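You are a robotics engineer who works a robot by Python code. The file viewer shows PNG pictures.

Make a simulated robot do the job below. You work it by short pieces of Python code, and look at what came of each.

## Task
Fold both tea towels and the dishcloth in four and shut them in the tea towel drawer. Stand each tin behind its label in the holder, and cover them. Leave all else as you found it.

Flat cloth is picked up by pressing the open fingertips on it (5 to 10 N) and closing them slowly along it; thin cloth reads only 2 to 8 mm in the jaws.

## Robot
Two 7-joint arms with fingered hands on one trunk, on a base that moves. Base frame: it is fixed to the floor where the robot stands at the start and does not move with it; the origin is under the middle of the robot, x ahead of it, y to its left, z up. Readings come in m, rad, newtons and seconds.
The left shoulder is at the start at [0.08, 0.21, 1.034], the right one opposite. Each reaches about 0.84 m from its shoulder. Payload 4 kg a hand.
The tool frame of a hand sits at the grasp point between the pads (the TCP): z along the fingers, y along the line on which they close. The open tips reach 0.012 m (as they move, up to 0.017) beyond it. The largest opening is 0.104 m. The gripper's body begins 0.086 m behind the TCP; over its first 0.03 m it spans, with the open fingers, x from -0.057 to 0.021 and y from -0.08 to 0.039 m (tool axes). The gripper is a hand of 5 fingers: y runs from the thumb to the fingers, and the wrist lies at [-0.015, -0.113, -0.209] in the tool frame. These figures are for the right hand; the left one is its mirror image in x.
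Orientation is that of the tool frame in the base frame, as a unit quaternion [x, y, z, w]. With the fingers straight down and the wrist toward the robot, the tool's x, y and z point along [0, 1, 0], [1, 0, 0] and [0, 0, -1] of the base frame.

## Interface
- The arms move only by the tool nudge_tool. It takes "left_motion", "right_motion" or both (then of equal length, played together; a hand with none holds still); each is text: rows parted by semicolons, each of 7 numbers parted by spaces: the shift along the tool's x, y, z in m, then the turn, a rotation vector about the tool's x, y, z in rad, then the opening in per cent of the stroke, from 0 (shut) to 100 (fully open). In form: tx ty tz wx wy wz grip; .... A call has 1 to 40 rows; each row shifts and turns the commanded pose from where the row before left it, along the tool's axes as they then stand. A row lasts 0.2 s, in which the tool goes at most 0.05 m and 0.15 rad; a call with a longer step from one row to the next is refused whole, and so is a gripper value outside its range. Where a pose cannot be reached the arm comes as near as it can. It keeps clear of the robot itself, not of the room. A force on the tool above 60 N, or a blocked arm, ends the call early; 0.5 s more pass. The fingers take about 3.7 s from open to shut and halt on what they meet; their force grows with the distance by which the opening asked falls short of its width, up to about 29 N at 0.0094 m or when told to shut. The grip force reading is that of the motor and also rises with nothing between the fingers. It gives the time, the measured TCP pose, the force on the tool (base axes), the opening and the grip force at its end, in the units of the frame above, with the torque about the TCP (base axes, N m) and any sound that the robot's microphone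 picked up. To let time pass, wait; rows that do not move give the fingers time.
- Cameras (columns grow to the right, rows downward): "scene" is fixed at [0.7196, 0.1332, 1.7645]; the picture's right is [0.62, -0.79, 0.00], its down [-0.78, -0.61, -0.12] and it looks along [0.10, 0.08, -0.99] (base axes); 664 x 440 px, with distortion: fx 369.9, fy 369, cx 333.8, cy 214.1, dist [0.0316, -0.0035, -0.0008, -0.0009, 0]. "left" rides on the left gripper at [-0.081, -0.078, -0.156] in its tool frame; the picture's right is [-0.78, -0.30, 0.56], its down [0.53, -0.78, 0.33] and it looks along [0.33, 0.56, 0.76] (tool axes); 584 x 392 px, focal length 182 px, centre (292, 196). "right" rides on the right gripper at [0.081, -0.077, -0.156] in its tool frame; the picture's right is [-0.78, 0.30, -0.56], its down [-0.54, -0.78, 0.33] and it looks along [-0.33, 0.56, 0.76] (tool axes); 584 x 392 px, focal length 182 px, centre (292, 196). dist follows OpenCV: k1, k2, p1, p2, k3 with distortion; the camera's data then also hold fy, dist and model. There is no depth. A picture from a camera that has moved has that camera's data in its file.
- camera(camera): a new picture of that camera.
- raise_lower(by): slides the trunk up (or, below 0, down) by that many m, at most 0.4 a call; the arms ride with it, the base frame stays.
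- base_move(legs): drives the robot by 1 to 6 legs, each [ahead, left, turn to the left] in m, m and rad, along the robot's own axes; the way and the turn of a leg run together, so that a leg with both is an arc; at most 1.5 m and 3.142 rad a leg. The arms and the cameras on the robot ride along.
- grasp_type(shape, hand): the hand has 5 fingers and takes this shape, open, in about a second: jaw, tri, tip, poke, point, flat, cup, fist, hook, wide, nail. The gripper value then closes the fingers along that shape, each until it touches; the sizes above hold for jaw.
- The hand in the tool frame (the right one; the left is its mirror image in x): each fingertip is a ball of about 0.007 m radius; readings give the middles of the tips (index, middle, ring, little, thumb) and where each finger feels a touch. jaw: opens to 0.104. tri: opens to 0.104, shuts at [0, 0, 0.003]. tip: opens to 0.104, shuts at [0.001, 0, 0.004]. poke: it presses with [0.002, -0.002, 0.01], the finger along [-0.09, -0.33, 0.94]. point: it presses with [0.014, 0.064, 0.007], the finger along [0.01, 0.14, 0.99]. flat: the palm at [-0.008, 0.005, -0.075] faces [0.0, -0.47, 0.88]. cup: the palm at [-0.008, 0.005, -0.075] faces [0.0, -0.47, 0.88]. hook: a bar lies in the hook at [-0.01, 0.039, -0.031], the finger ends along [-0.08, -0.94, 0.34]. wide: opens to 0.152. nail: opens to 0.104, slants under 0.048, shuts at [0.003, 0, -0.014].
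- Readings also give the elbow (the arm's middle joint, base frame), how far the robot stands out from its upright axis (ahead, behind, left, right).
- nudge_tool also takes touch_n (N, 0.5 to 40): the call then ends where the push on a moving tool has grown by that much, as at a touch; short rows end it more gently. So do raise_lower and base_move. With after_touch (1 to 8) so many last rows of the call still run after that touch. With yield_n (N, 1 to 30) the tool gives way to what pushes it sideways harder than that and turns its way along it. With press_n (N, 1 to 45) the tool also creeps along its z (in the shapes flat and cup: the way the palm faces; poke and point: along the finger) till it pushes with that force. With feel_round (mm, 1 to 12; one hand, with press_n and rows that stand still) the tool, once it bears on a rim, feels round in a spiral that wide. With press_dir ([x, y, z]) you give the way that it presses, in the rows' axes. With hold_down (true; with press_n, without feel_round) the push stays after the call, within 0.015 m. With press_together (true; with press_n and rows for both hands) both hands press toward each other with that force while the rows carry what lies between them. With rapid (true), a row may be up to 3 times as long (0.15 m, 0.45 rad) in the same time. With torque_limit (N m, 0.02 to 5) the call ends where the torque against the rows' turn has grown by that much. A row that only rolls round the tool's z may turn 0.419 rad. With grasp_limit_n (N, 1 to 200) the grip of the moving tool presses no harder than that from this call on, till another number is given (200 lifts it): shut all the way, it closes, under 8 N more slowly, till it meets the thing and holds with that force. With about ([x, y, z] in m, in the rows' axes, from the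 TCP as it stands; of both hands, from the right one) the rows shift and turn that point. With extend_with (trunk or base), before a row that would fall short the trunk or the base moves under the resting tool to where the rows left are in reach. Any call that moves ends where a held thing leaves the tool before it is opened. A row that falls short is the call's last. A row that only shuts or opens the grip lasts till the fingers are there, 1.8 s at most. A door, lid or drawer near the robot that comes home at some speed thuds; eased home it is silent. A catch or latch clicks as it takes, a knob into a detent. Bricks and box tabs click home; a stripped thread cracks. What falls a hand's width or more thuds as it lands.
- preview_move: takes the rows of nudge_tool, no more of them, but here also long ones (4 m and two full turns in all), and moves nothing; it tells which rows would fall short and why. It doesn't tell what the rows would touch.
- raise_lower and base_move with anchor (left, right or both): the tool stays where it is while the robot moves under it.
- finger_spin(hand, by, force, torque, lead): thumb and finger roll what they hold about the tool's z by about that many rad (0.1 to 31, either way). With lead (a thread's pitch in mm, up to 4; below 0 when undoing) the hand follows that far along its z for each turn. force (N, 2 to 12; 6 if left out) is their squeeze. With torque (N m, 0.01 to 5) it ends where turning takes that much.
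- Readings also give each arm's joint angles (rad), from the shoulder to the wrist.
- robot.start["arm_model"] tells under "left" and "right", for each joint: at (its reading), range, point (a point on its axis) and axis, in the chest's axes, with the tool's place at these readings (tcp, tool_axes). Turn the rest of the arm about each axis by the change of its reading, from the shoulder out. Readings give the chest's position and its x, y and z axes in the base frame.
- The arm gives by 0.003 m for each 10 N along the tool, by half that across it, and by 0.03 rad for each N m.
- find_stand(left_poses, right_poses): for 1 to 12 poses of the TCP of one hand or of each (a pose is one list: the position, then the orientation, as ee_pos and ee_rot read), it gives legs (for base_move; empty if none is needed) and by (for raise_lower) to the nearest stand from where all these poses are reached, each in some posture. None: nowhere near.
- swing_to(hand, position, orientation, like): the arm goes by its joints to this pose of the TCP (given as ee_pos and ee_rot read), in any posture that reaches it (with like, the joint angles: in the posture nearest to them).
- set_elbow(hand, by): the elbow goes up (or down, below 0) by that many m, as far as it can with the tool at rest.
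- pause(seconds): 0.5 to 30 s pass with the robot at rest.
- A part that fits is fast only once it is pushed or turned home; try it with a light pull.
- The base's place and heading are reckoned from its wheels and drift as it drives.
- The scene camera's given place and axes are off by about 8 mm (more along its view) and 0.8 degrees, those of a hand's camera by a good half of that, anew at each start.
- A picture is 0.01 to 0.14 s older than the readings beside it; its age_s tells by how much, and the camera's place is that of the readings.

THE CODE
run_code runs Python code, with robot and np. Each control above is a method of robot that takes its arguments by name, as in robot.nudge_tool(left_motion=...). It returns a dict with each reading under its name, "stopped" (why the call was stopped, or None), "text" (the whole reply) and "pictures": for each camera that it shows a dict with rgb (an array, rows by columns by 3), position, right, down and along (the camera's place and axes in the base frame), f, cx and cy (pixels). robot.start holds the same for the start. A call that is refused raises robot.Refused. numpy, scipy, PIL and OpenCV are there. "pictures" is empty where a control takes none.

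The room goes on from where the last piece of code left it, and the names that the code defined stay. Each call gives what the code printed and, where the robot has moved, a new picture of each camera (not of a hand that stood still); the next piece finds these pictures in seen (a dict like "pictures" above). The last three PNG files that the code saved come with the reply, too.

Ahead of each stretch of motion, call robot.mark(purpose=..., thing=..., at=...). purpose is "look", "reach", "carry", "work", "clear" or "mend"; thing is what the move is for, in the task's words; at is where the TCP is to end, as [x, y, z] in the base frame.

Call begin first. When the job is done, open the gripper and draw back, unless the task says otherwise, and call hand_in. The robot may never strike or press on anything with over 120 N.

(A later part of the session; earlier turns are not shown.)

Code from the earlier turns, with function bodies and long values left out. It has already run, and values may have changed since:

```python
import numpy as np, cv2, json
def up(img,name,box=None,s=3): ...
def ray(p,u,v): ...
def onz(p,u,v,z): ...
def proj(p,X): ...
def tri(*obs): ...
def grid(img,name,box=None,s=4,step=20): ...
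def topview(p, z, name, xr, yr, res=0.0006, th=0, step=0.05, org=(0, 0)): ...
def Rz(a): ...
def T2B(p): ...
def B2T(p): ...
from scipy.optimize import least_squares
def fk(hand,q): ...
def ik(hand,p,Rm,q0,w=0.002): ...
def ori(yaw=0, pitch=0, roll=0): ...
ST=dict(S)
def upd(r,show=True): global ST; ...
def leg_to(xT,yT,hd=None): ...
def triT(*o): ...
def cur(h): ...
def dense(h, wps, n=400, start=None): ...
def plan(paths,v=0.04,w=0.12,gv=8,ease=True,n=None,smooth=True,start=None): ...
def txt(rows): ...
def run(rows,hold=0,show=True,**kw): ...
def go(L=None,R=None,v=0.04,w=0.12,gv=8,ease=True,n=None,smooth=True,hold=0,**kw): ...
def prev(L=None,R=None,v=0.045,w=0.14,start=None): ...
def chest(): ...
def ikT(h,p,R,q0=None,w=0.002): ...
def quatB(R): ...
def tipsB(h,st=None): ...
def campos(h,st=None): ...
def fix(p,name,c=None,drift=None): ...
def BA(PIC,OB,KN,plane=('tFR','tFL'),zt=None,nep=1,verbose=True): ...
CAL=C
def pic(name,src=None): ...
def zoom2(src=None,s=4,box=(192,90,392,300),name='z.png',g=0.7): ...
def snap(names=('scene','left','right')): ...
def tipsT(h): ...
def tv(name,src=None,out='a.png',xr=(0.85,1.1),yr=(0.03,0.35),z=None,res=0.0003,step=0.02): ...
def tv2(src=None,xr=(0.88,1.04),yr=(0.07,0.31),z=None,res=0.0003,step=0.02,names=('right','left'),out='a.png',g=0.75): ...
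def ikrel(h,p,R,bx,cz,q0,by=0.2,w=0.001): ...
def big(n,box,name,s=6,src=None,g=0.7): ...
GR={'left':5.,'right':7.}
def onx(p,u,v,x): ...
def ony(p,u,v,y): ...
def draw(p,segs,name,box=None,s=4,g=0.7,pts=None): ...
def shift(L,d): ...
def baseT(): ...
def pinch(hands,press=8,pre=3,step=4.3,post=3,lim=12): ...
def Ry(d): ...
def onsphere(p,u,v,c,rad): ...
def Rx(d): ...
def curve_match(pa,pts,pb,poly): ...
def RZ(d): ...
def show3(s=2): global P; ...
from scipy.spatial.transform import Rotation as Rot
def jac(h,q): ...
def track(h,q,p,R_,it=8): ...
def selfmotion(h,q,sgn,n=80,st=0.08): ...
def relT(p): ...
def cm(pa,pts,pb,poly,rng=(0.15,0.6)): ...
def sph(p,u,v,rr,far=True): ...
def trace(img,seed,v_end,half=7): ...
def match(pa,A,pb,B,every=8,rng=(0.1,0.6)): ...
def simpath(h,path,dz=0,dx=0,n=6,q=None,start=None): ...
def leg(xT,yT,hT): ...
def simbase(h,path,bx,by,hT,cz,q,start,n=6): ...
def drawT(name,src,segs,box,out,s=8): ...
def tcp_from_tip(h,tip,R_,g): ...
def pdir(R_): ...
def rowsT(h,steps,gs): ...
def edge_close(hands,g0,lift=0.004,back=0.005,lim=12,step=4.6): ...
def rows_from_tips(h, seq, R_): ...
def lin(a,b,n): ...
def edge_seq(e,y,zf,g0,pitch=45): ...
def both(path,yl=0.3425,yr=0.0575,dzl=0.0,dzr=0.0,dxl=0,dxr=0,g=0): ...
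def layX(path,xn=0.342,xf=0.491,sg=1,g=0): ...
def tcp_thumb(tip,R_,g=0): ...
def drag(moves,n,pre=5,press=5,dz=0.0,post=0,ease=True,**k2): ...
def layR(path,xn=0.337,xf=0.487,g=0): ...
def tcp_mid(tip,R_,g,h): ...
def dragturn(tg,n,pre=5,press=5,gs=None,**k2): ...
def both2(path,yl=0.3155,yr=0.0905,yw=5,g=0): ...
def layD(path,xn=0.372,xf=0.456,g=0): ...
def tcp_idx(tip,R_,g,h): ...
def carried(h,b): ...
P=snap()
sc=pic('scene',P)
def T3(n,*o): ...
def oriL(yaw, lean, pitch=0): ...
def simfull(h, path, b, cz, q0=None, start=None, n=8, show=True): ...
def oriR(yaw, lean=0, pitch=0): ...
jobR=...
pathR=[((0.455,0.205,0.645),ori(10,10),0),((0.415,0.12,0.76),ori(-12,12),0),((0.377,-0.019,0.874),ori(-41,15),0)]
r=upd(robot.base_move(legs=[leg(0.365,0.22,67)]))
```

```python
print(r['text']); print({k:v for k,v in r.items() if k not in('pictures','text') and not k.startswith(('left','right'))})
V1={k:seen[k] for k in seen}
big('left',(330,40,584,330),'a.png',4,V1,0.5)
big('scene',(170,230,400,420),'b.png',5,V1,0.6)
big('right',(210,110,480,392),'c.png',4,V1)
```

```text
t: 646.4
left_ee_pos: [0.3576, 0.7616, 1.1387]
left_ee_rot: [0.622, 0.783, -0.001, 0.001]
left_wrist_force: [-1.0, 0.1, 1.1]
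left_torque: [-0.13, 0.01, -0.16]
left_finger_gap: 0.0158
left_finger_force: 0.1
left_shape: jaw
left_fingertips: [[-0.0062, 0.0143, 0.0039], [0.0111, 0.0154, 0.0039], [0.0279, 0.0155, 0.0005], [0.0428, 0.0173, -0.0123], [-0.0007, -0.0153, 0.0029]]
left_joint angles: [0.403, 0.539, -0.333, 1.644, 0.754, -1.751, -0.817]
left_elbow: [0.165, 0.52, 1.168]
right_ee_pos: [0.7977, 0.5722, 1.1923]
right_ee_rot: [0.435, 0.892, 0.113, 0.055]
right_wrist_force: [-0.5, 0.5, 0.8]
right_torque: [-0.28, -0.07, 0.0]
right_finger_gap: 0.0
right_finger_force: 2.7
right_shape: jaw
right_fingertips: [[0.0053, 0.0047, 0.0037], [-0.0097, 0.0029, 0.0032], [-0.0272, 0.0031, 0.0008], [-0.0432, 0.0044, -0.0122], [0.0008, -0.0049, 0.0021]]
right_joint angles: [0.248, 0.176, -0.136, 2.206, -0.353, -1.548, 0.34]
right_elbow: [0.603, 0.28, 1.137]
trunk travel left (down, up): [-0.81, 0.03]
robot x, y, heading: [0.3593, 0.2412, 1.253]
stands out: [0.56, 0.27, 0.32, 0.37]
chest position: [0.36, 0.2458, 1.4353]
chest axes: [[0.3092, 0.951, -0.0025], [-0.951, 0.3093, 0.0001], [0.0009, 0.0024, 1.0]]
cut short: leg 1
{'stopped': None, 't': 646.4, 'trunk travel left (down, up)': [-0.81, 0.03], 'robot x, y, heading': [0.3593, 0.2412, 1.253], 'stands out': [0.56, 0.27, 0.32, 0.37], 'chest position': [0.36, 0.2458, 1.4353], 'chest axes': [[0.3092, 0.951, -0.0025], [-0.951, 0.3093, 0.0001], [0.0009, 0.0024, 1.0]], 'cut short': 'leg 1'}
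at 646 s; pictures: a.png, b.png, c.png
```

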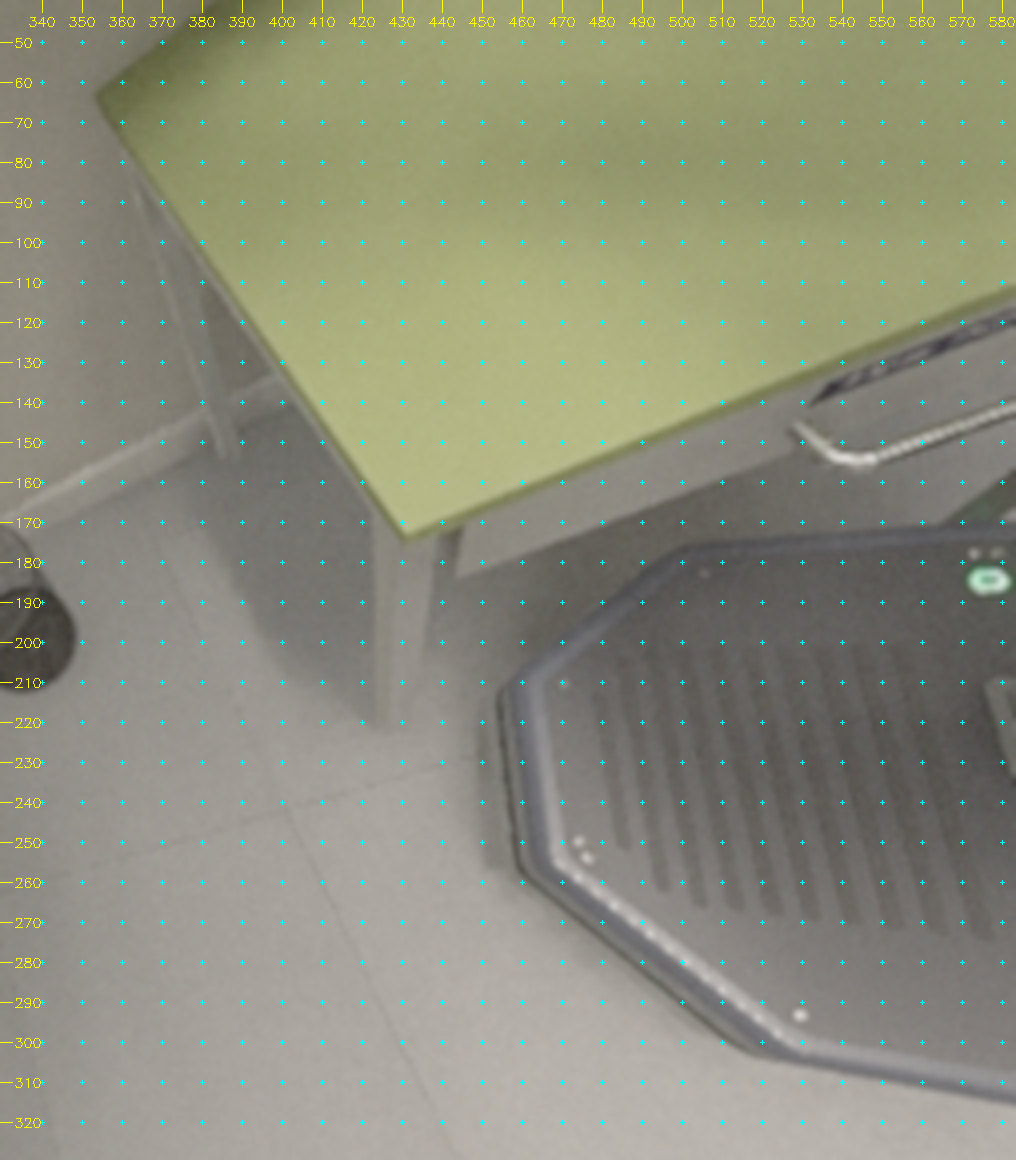

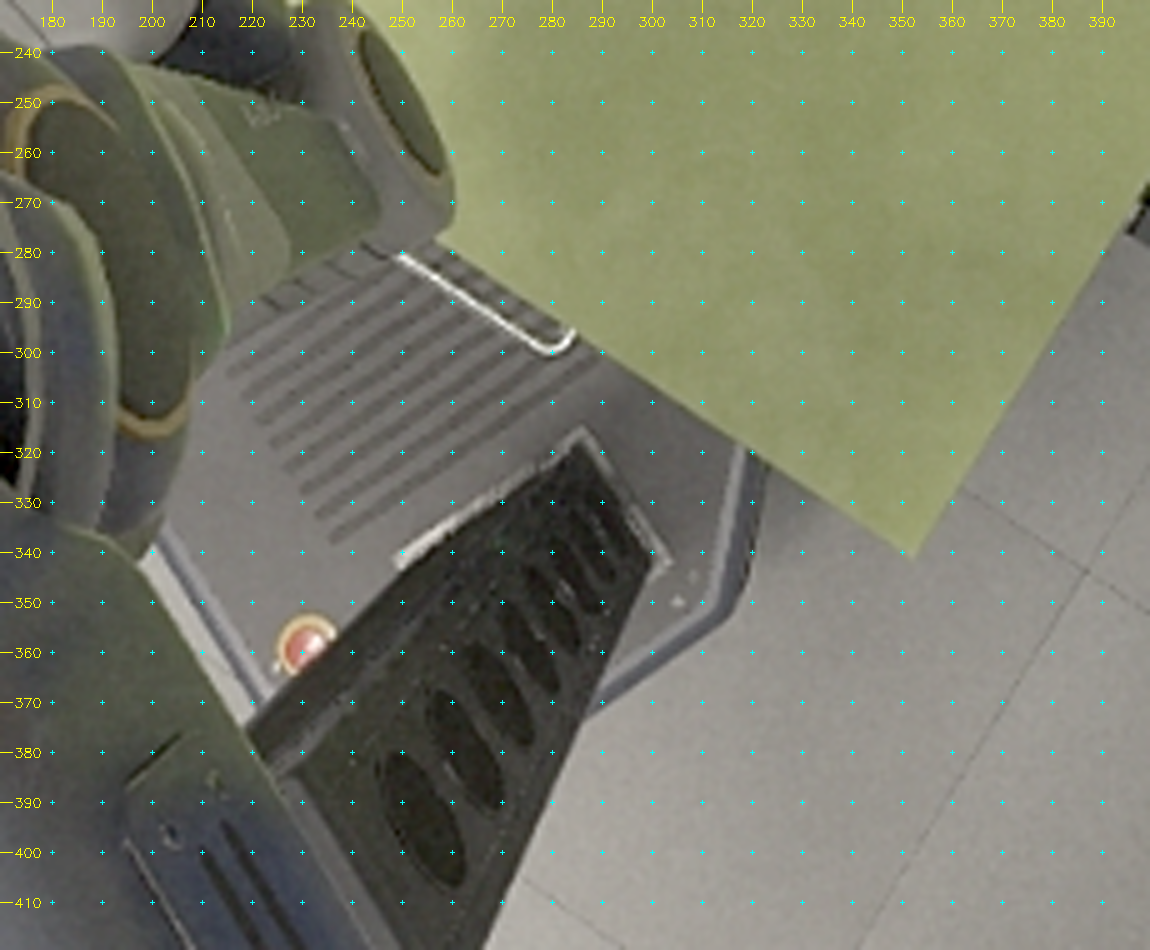

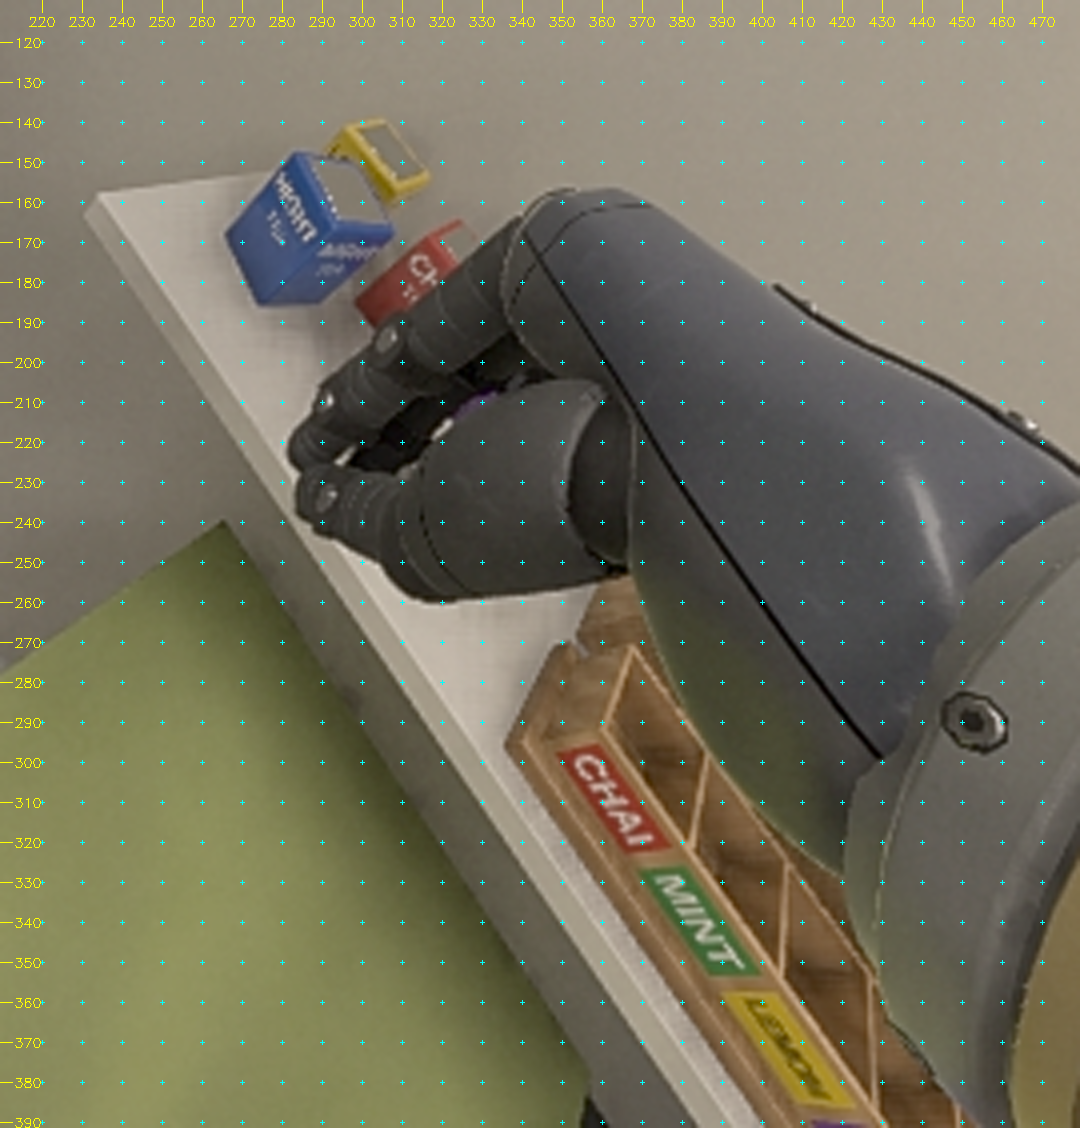

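```python
rv=pic('right',V1)
print('holder FL top',B2T(onz(rv,360,291.5,1.106)),'BL',B2T(onz(rv,368,271,1.106)),'shelf corner',B2T(onz(rv,234.5,158,1.056)))
print('scene: FL',B2T(onz(sc,294.5,70,1.106)),'BL',B2T(onz(sc,313,42,1.106)))
print('base vertex',B2T(onz(pic('scene',V1),315,352,0.25)),B2T(onz(pic('scene',V1),286,315,0.25)))
robot.mark(purpose='reach',thing='MINT tin',at=[float(x) for x in T2B((1.047,0.425,1.112))])
r=upd(robot.grasp_type(shape='tri',hand='right')); GR['right']=100
print(r['right_fingertips'])
p=[((0.95,0.39,1.225),ori(3,3),70)]
r=prev(R=p)
if 'fall short' not in r['text']:
    r=go(R=p,v=0.035); print(r['right_fingertips'])
```

```text
holder FL top [0.9902 0.3286 1.106 ] BL [1.055  0.3271 1.106 ] shelf corner [0.9679 0.6861 1.056 ]
scene: FL [0.9832 0.3255 1.106 ] BL [1.048  0.3259 1.106 ]
base vertex [ 0.3692 -0.0515  0.25  ] [0.4265 0.1231 0.25  ]
t 647.3 stopped None
  left T [0.4229 0.7266 1.1388] F [-0.2 -0.2  1.2] gap 0.0158 gf 0.1 elb [0.21 0.5  1.17] q [ 0.4   0.54 -0.33  1.65  0.75 -1.75 -0.82]
  right T [0.8448 0.4991 1.1926] F [-1.   0.6  0.3] gap 0.0961 gf 0.1 elb [0.63 0.23 1.14] q [ 0.25  0.18 -0.14  2.21 -0.35 -1.55  0.34]
[[0.0091, 0.0574, 0.0037], [-0.0098, 0.0549, 0.0054], [-0.0235, -0.0078, -0.0533], [-0.0348, -0.0084, -0.0586], [0.0006, -0.0571, 0.0023]]
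every row is in reach
right fingertips at the last pose, as now bent (base frame): [[0.968, 0.489, 1.225], [0.97, 0.472, 1.224], [0.904, 0.446, 1.278], [0.905, 0.435, 1.283], [0.853, 0.464, 1.22]]
t 649.4 stopped None
  left T [0.4232 0.7265 1.1388] F [-0.2 -0.1  1.2] gap 0.0158 gf 0.1 elb [0.21 0.5  1.17] q [ 0.4   0.54 -0.33  1.65  0.75 -1.75 -0.82]
  right T [0.9502 0.3896 1.2244] F [-2.6  2.2  1.1] gap 0.0736 gf 0.0 elb [0.7  0.29 1.16] q [ 0.46  0.52  0.08  2.05 -0.42 -1.92  0.29]
  >> ["right joints allow a turn about the tool's z of: [3.142, -4.014]"]
[[0.0093, 0.0423, 0.0042], [-0.0092, 0.0433, 0.0041], [-0.0253, -0.0074, -0.0551], [-0.0373, -0.0084, -0.0618], [-0.0001, -0.0428, 0.0034]]
at 649 s; pictures: scene, right
```

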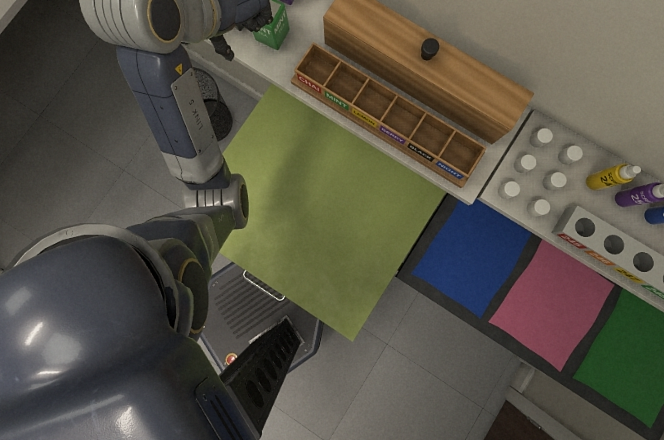

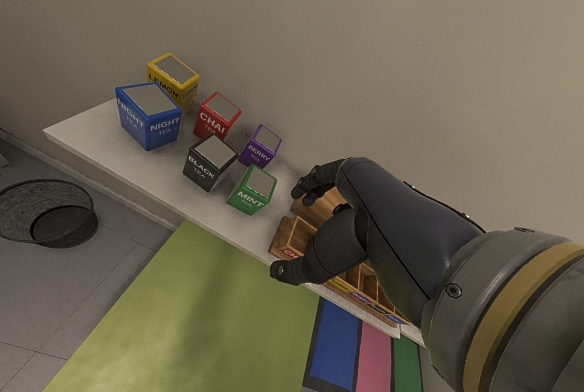

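```python
V2={k:seen[k] for k in seen}
big('right',(105,45,245,160),'a.png',10,V2)
big('right',(175,115,315,225),'b.png',10,V2)
tv('right',V2,'c.png',(0.95,1.25),(0.36,0.70),1.129,0.0003,0.02)
```

```text
at 649 s; pictures: a.png, b.png, c.png
```

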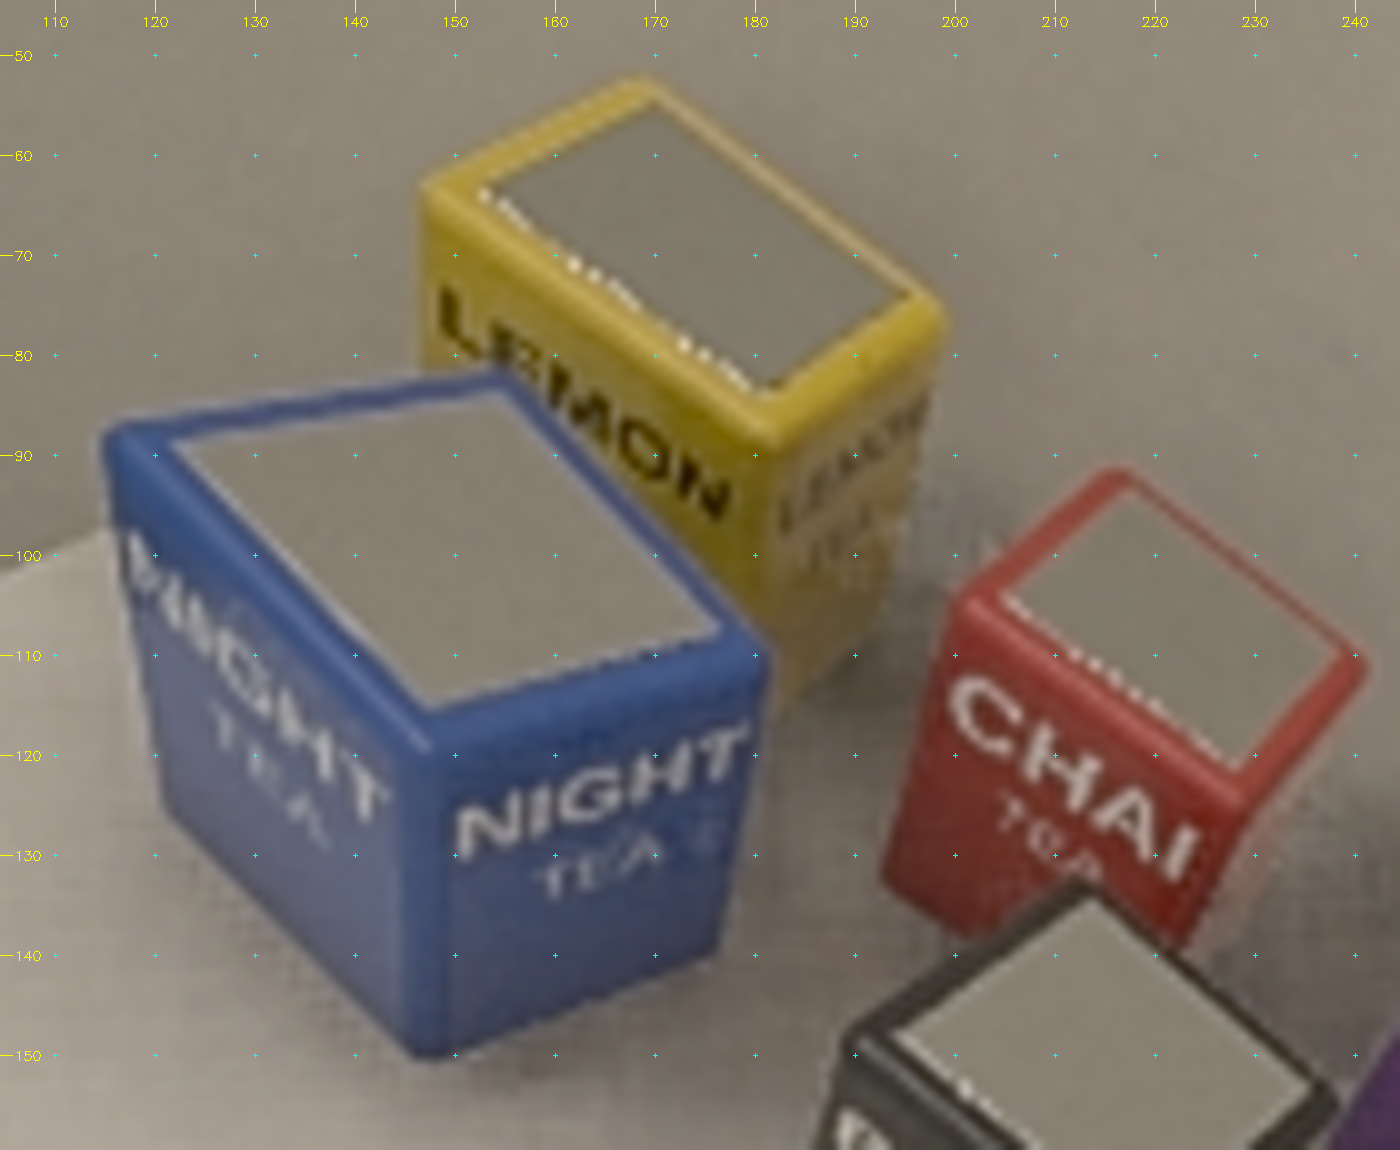

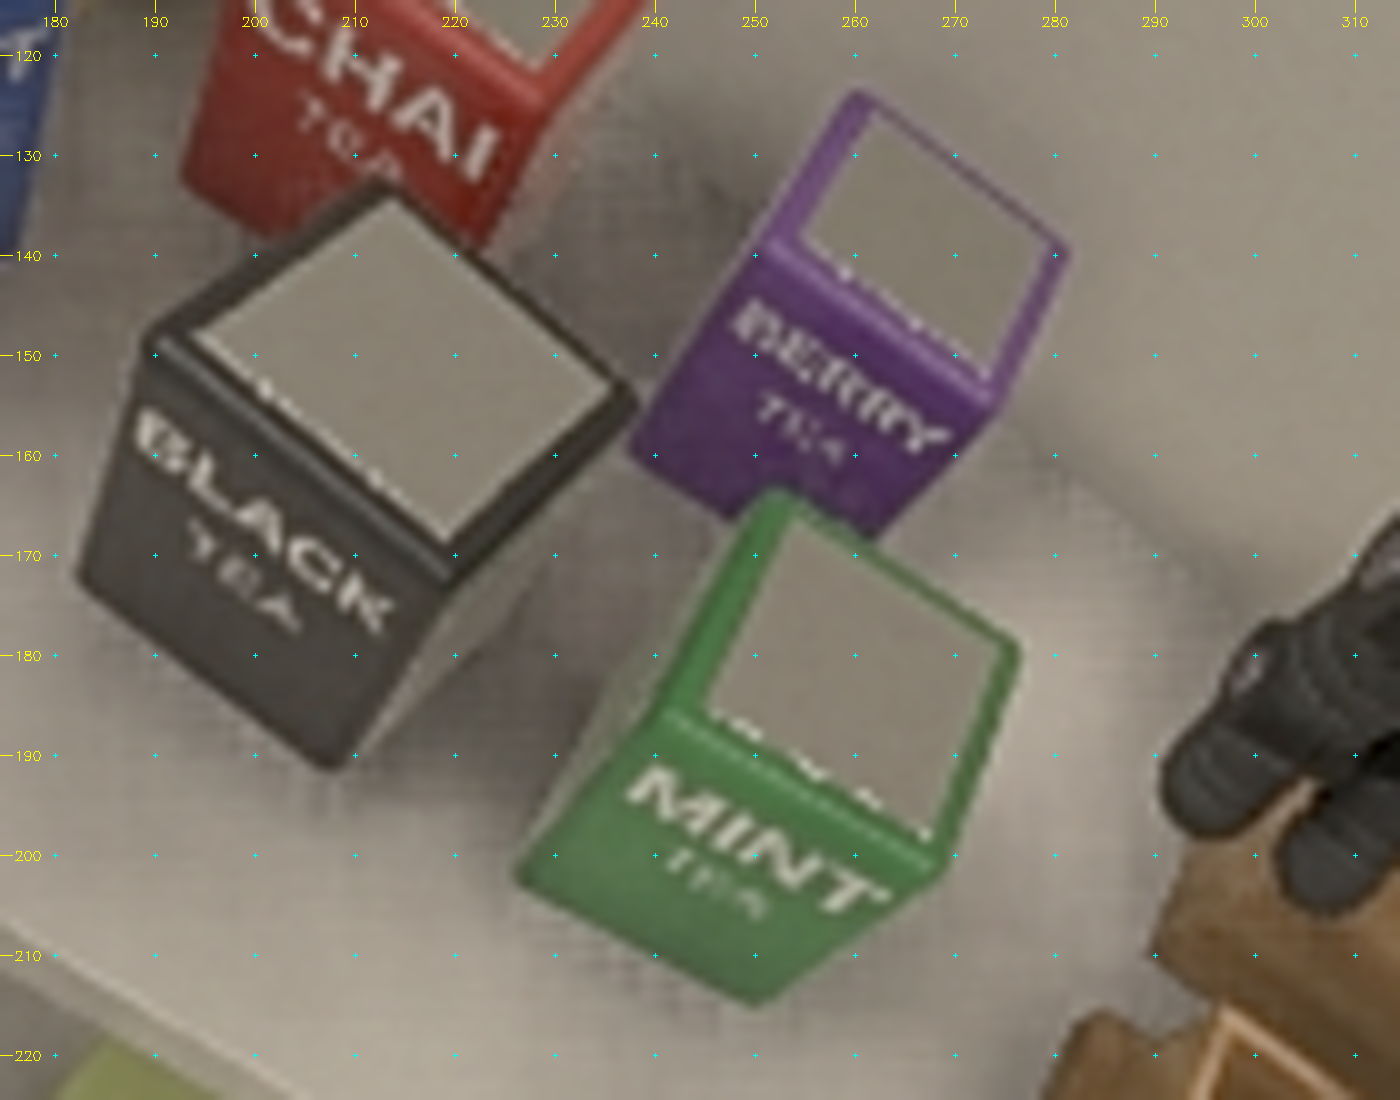

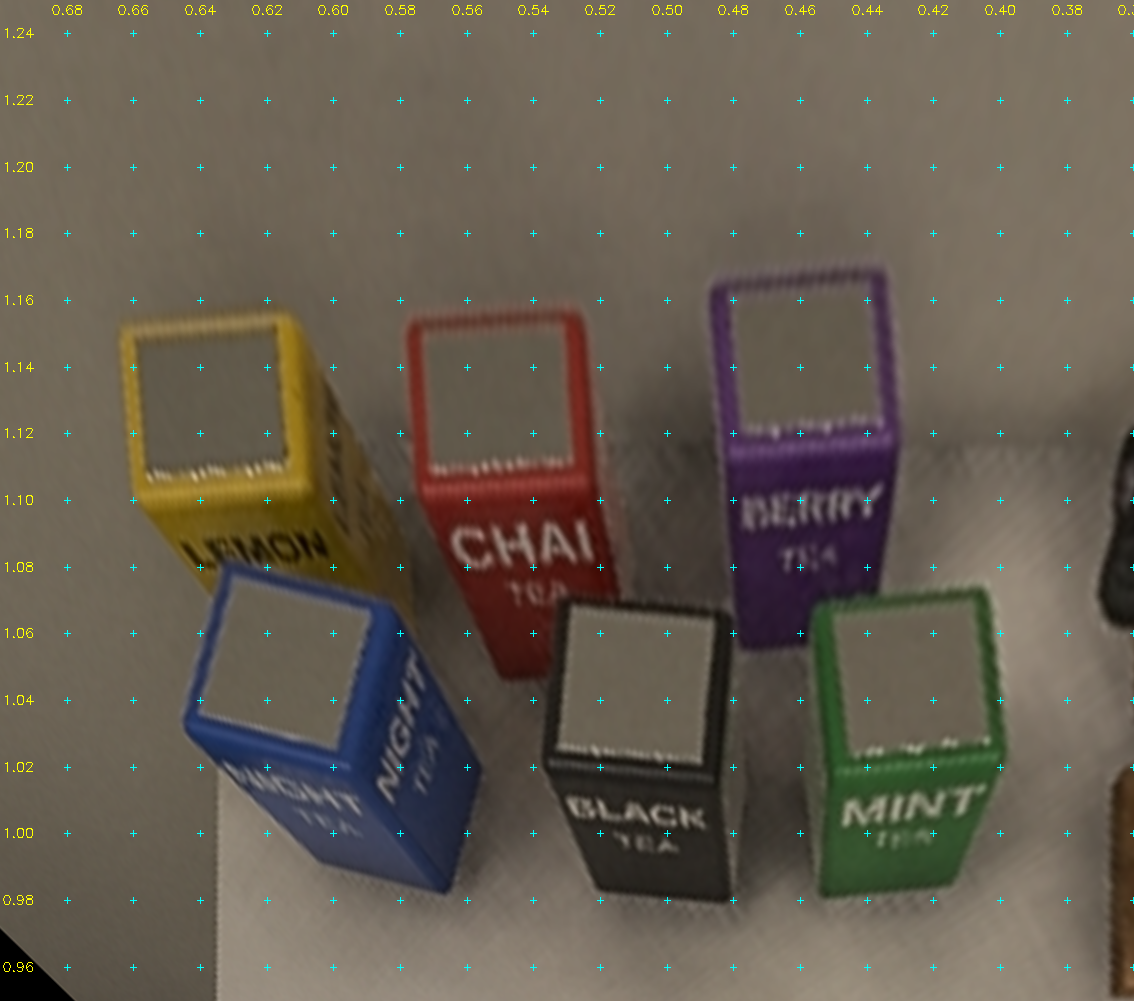

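```python
big('right',(255,130,335,200),'a.png',16,V1)
big('right',(325,255,465,392),'b.png',9,V1)
big('right',(255,195,425,345),'c.png',8,V2)
print(CAL)
```

```text
{'scene': array([ 0.0006, -0.0044,  0.0006, -0.007 , -0.0099,  0.012 ]), 'left': array([ 0.0017,  0.0056, -0.003 , -0.0123, -0.0001,  0.0022]), 'right': array([-0.0004,  0.0008,  0.0013, -0.0017,  0.0012,  0.0068])}
at 649 s; pictures: a.png, b.png, c.png
```

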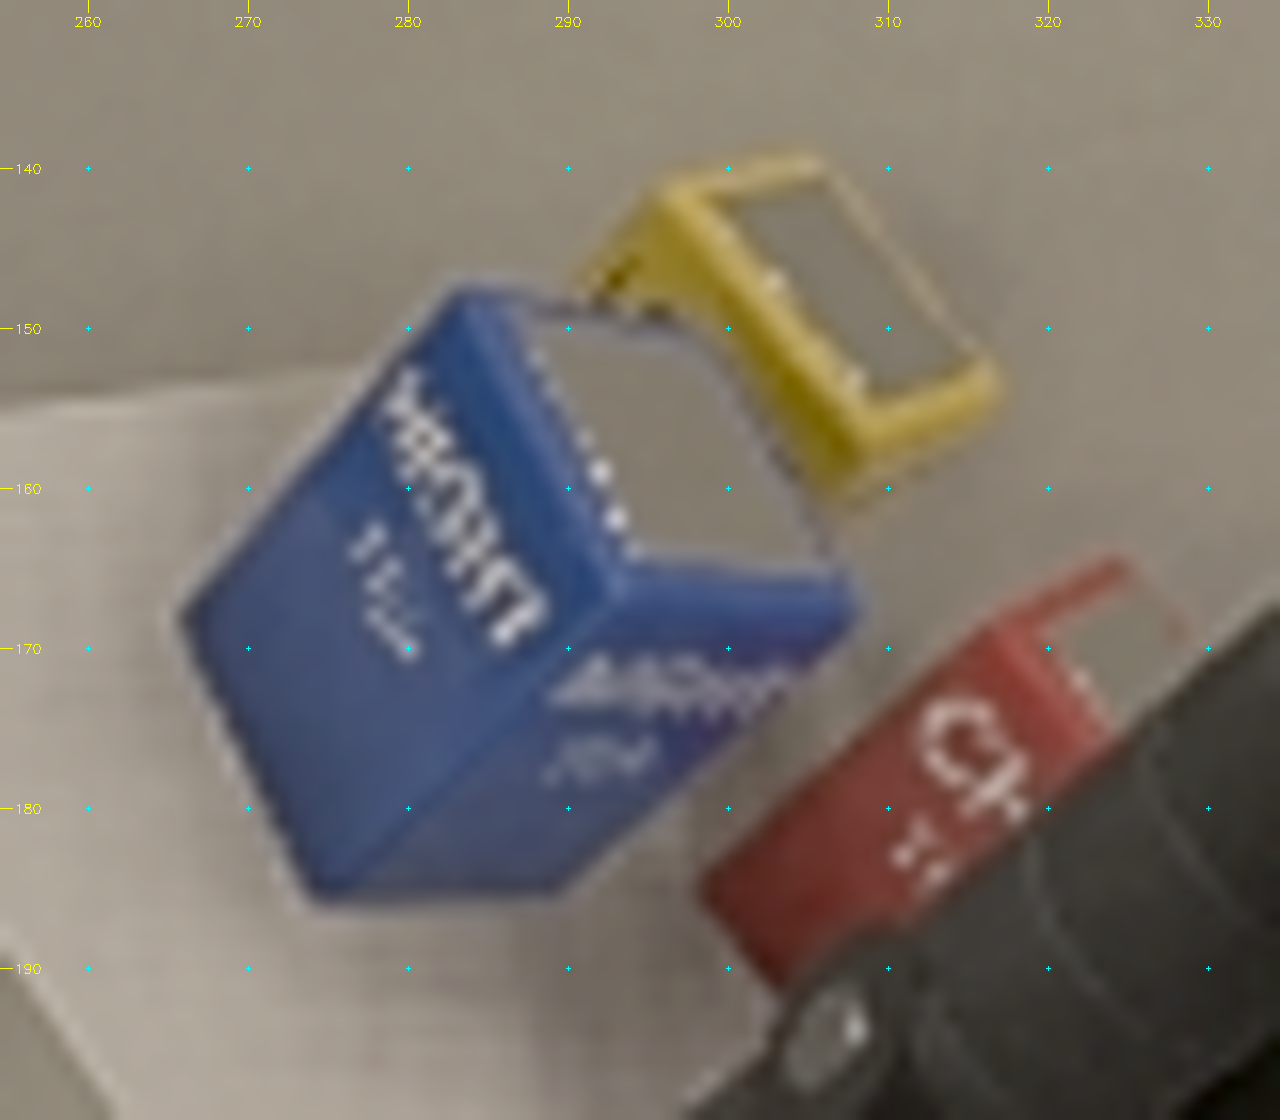

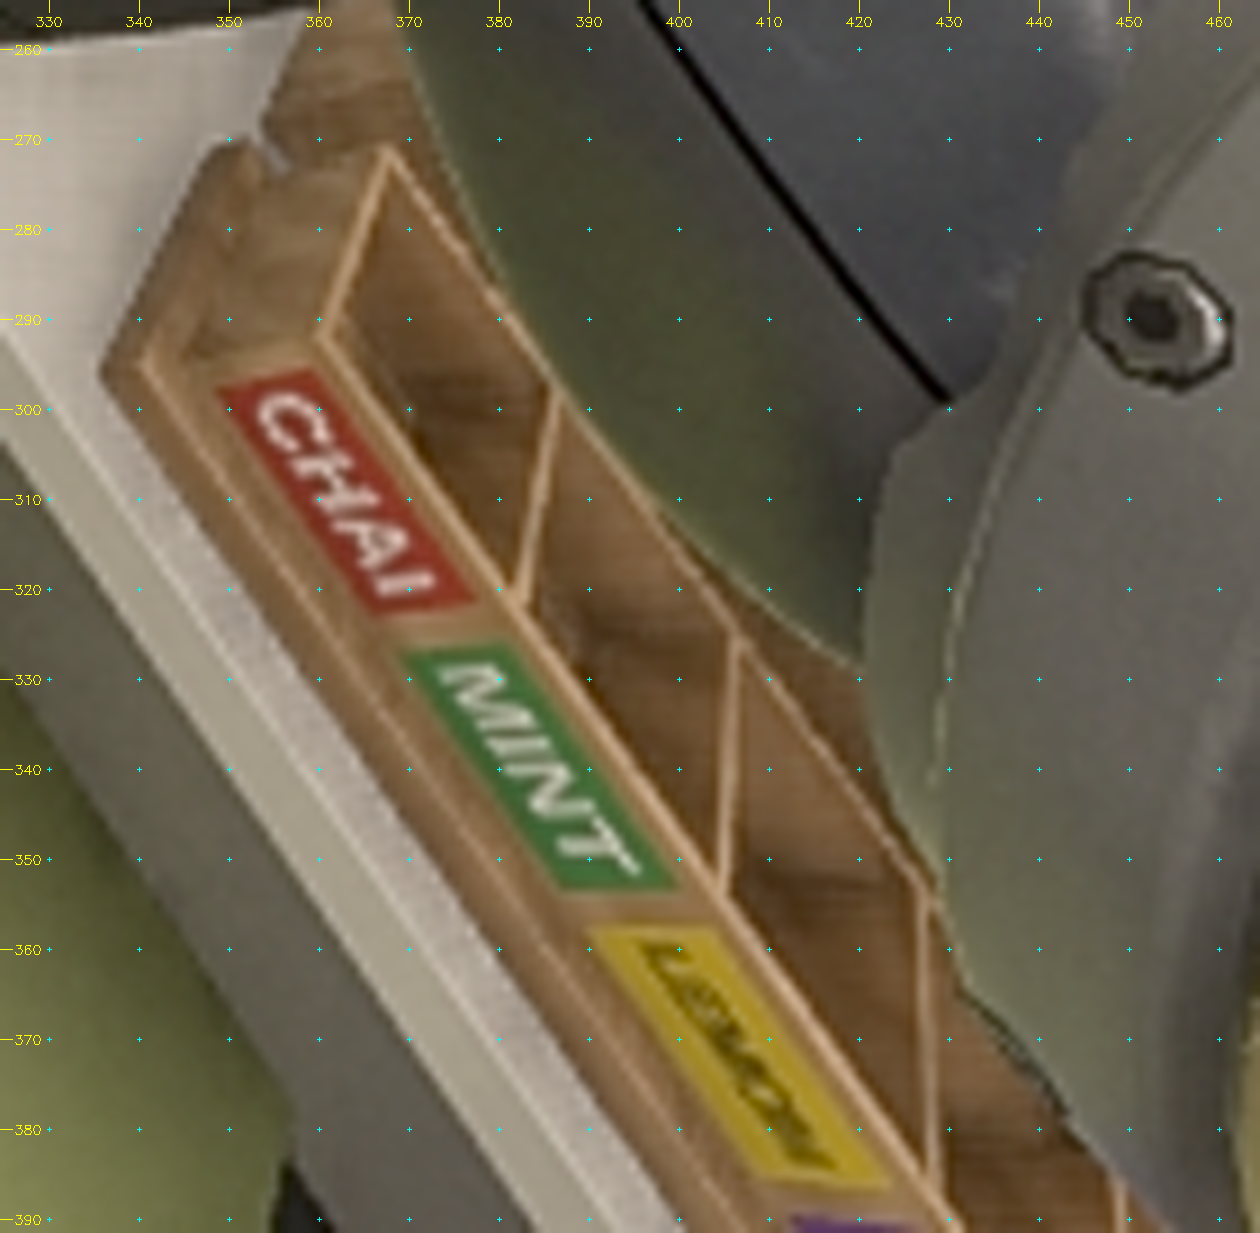

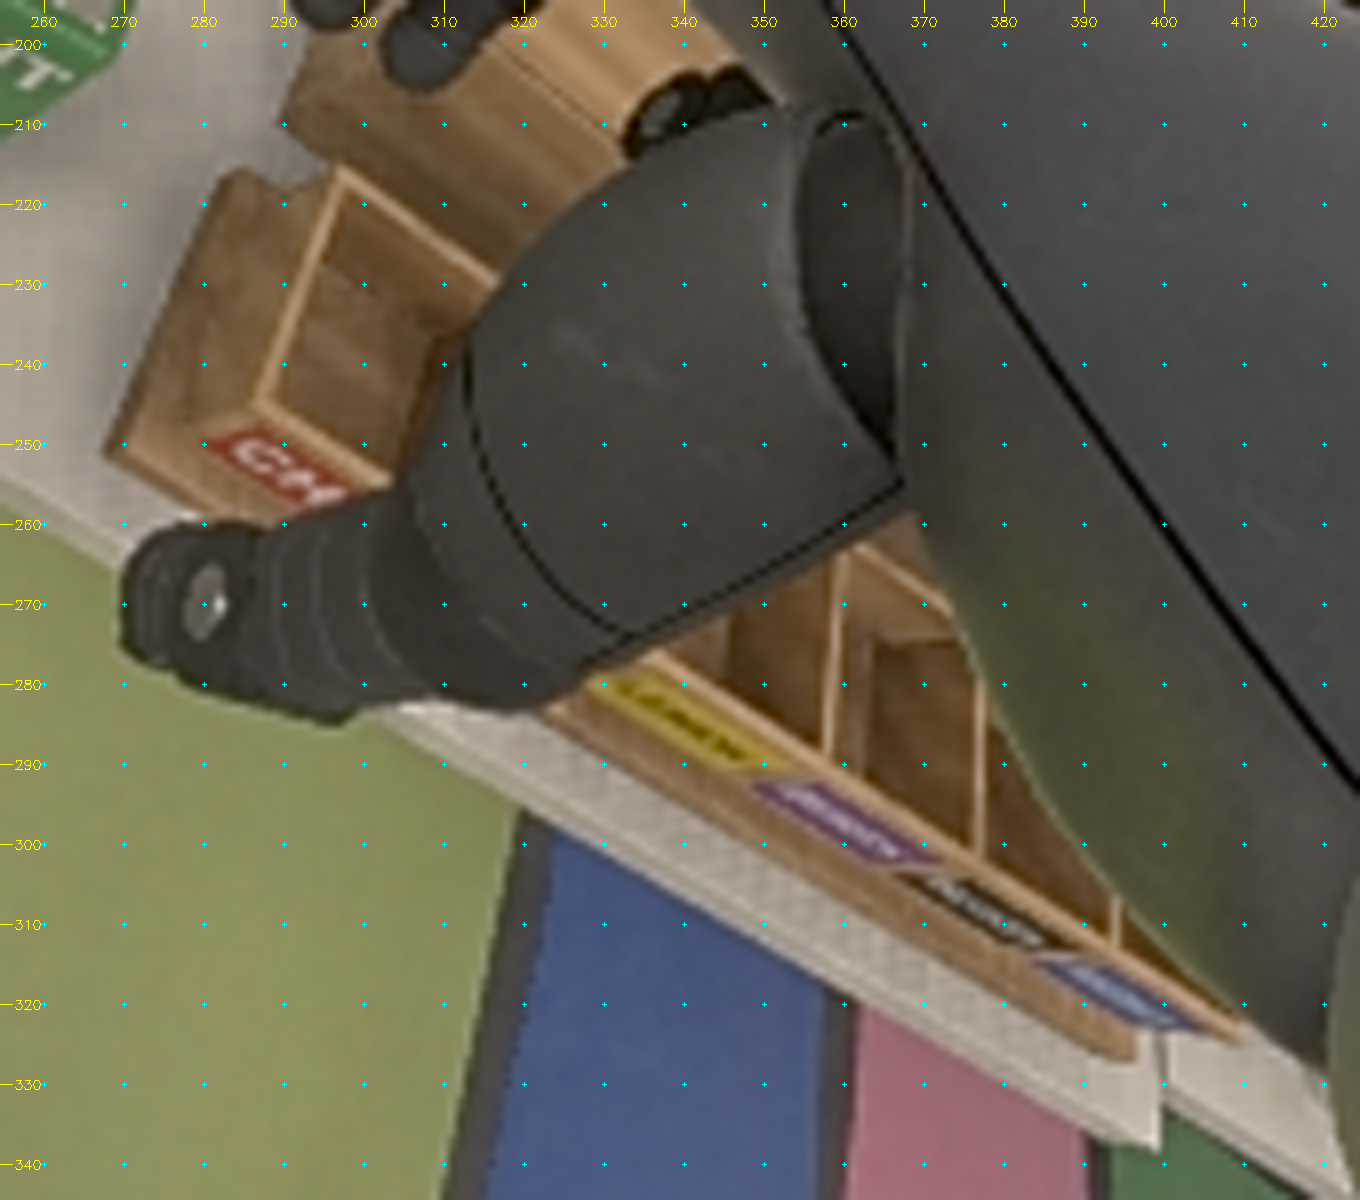

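```python
VW={'1':pic('right',V1),'2':pic('right',V2),'s':pic('scene',P)}
CS={'FL':(-1,1),'FR':(-1,-1),'BR':(1,-1),'BL':(1,1)}
lid={'LEMON':[('2','FL',152.5,63.2),('2','FR',181,84.3),('2','BR',195.7,73.8),('2','BL',170,54.8),('1','FL',299.3,142),('1','FR',309,154.5),('1','BR',315,151.5),('1','BL',305.7,140.6)],
'NIGHT':[('2','FL',121,88.8),('2','FR',147.3,115.5),('2','BR',177,107.5),('2','BL',153.8,83.6),('1','FL',286.7,149.3),('1','FR',294,164.3),('1','BR',305.8,164.8),('1','BL',297.7,150.6)],
'CHAI':[('2','FL',204.5,103.8),('2','FR',228,121.7),('2','BR',238,109.8),('2','BL',217.3,92.8),('1','FL',319.6,169.2)],
'BLACK':[('2','FL',193.6,148),('2','FR',219,168.8),('2','BR',235.3,153.2),('2','BL',213.3,134.2)],
'BERRY':[('2','FL',254.5,138),('2','FR',273.4,152.5),('2','BR',279,139.7),('2','BL',261.6,125.8)],
'MINT':[('2','FL',244.6,185),('2','FR',267.5,199),('2','BR',274.5,180),('2','BL',253.6,165.8)]}
bot={'NIGHT':[('2','FL',121,125.3),('2','FR',147,151),('2','BR',176.3,139.7),('1','FL',265.6,168.3),('1','FR',274.2,186.3),('1','BR',289.5,185.4)],
'BLACK':[('2','FL',182,172.3),('2','FR',207.7,191.9)],'MINT':[('2','FL',225.8,202.5),('2','FR',250,215.2)],'CHAI':[('2','FL',192.6,132.6),('1','FL',298,185.4)],'BERRY':[('2','FL',237,159.6)]}
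rim=[('1',0,0,360.6,292.2),('1',0,1,367.6,271.6),('1',1,0,382.4,322),('1',1,1,386.5,297.8),('1',2,0,404.8,354.4),('1',2,1,406.3,324.8),('1',3,0,428.2,387.5),('1',3,1,427.3,353.5),
('2',0,0,287,244.7),('2',0,1,297.2,216.3),('2',3,0,357.9,291),('2',3,1,359.8,262),('2',4,0,377,302.6),('2',5,0,393.8,313.2),('2',6,0,409.6,323.6)]
names=list(lid)
TIN={'LEMON':[1.13,0.635,5],'NIGHT':[1.05,0.61,-15],'CHAI':[1.13,0.55,3],'BLACK':[1.045,0.51,-4],'BERRY':[1.143,0.458,5],'MINT':[1.047,0.428,6]}
def corner(t,c,s,z): return np.r_[t[:2],z]+RZ(t[2])@np.r_[np.array(CS[c])*s/2,0]
def node(Hh,i,j): return np.array([Hh[0],Hh[1],Hh[2]])+RZ(Hh[3])@np.array([(j-0.5)*Hh[5],-(i-3)*Hh[4],0])
def res(x):
    s,w,zl,zs=x[:4]; Hh=x[4:10]; T_={n:x[10+3*i:13+3*i] for i,n in enumerate(names)}; e=[]
    for n,o in lid.items():
        for v,c,u,vv in o: e+=list(proj(VW[v],T2B(corner(T_[n],c,s,zl)))[0]-[u,vv])
    for n,o in bot.items():
        for v,c,u,vv in o: e+=list(0.6*(proj(VW[v],T2B(corner(T_[n],c,w,zs)))[0]-[u,vv]))
    for v,i,j,u,vv in rim: e+=list(proj(VW[v],T2B(node(Hh,i,j)))[0]-[u,vv])
    return np.array(e)
x0=np.r_[0.042,0.05,1.129,1.057,1.02,0.14,1.106,0,0.062,0.062,np.ravel([TIN[n] for n in names])]
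f=least_squares(res,x0,x_scale=np.where(np.abs(x0)>2,1,0.01)); x=f.x
print('rms',np.sqrt(np.mean(f.fun**2)),np.abs(f.fun).max()); print('lid,w,zl,zs',x[:4]); print('holder',x[4:10])
for i,n in enumerate(names): TIN[n]=x[10+3*i:13+3*i].copy(); print(n,TIN[n])
HOLD=x[4:10].copy()
print('wall',B2T(onz(VW['2'],279,160,x[3])),B2T(onz(VW['2'],297,175,x[3])))
print('cover bot FL',triT((VW['1'],353.6,269),(VW['2'],289.3,209.8)))
print('plate FL bottom',triT((VW['1'],335.7,296),(VW['2'],267.5,251.3)),'plate FL top',triT((VW['1'],340.5,295),(VW['2'],270.3,250.8)))
tv('scene',P,'a.png',(0.95,1.2),(-0.09,0.36),1.106,0.0003,0.02)
```

```text
rms 0.3569670432959911 1.244890387006592
lid,w,zl,zs [0.042  0.0511 1.1326 1.059 ]
holder [ 1.0149  0.1448  1.1103 -0.2089  0.0619  0.0606]
LEMON [1.1262 0.6347 5.1411]
NIGHT [  1.0483   0.613  -13.6947]
CHAI [1.1271 0.55   3.6302]
BLACK [ 1.0418  0.509  -5.1469]
BERRY [1.1381 0.4585 4.5256]
MINT [1.0436 0.4273 5.5619]
wall [1.1898 0.4047 1.059 ] [1.1883 0.345  1.059 ]
cover bot FL (array([1.0858, 0.327 , 1.0574]), [0.0006, 0.0006])
plate FL bottom (array([0.977 , 0.3391, 1.0614]), [0.0003, 0.0003]) plate FL top (array([0.9754, 0.3398, 1.0747]), [0.0002, 0.0002])
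at 649 s; pictures: a.png
```

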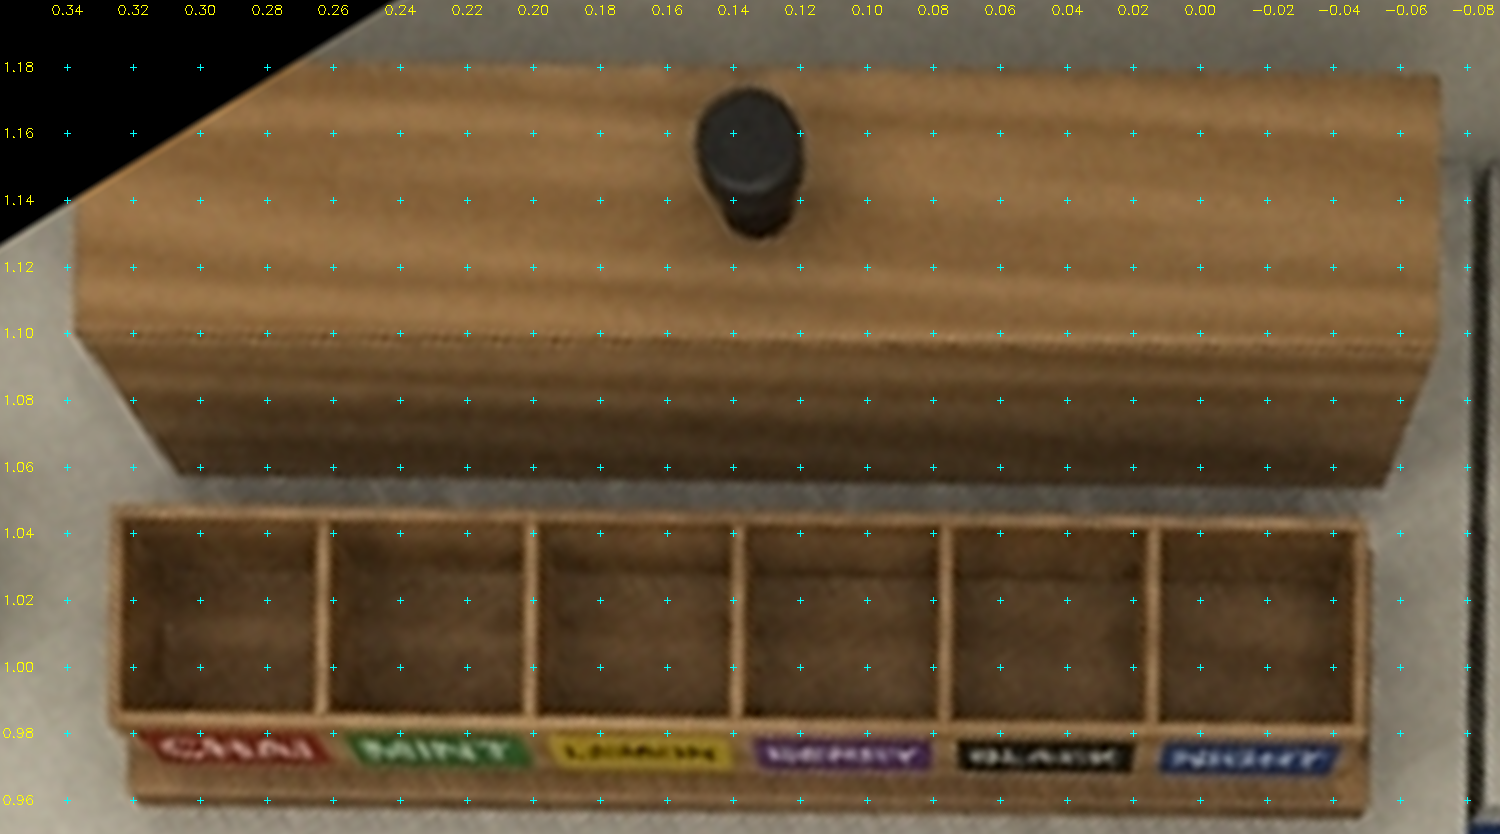

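```python
t=TIN['MINT']; Rg=ori(t[2],0)
p=[((1.02,0.418,1.19),ori(5,1),67),((t[0]-0.001,t[1],1.158),Rg,65)]
r=prev(R=p)
if 'fall short' not in r['text']:
    r=go(R=p,v=0.03); print(r['right_fingertips'])
V3=dict(seen)
def boxsegs(t,w,z0,z1):
    cs=['FL','FR','BR','BL']; S=[]
    for i in range(4):
        a,b=cs[i],cs[(i+1)%4]
        S+=[(corner(t,a,w,z0),corner(t,b,w,z0)),(corner(t,a,w,z0),corner(t,a,w,z1))]
        S+=[(corner(t,a,0.042,z1),corner(t,b,0.042,z1))]
    return S
drawT('right',V3,sum([boxsegs(TIN[n],0.051,1.059,1.1326) for n in names],[]),(60,40,400,330),'a.png',4)
```

```text
every row is in reach
right fingertips at the last pose, as now bent (base frame): [[1.041, 0.534, 1.155], [1.044, 0.517, 1.155], [0.998, 0.492, 1.214], [0.999, 0.48, 1.221], [0.958, 0.51, 1.155]]
t 651.8 stopped None
  left T [0.4235 0.7265 1.1388] F [ 0.2 -0.4  2. ] gap 0.0158 gf 0.0 elb [0.21 0.5  1.17] q [ 0.4   0.54 -0.33  1.65  0.75 -1.75 -0.82]
  right T [1.0423 0.4279 1.1586] F [-2.4  0.5  0.9] gap 0.0701 gf 0.1 elb [0.72 0.29 1.18] q [ 0.52  0.6   0.14  1.61 -0.32 -1.59  0.31]
  >> ["right joints allow a turn about the tool's z of: [2.094, -2.793]"]
[[0.0085, 0.0409, 0.0037], [-0.0093, 0.0408, 0.0043], [-0.0253, -0.0074, -0.0551], [-0.036, -0.0081, -0.062], [0.0, -0.042, 0.0032]]
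at 652 s; pictures: scene, right, a.png
```

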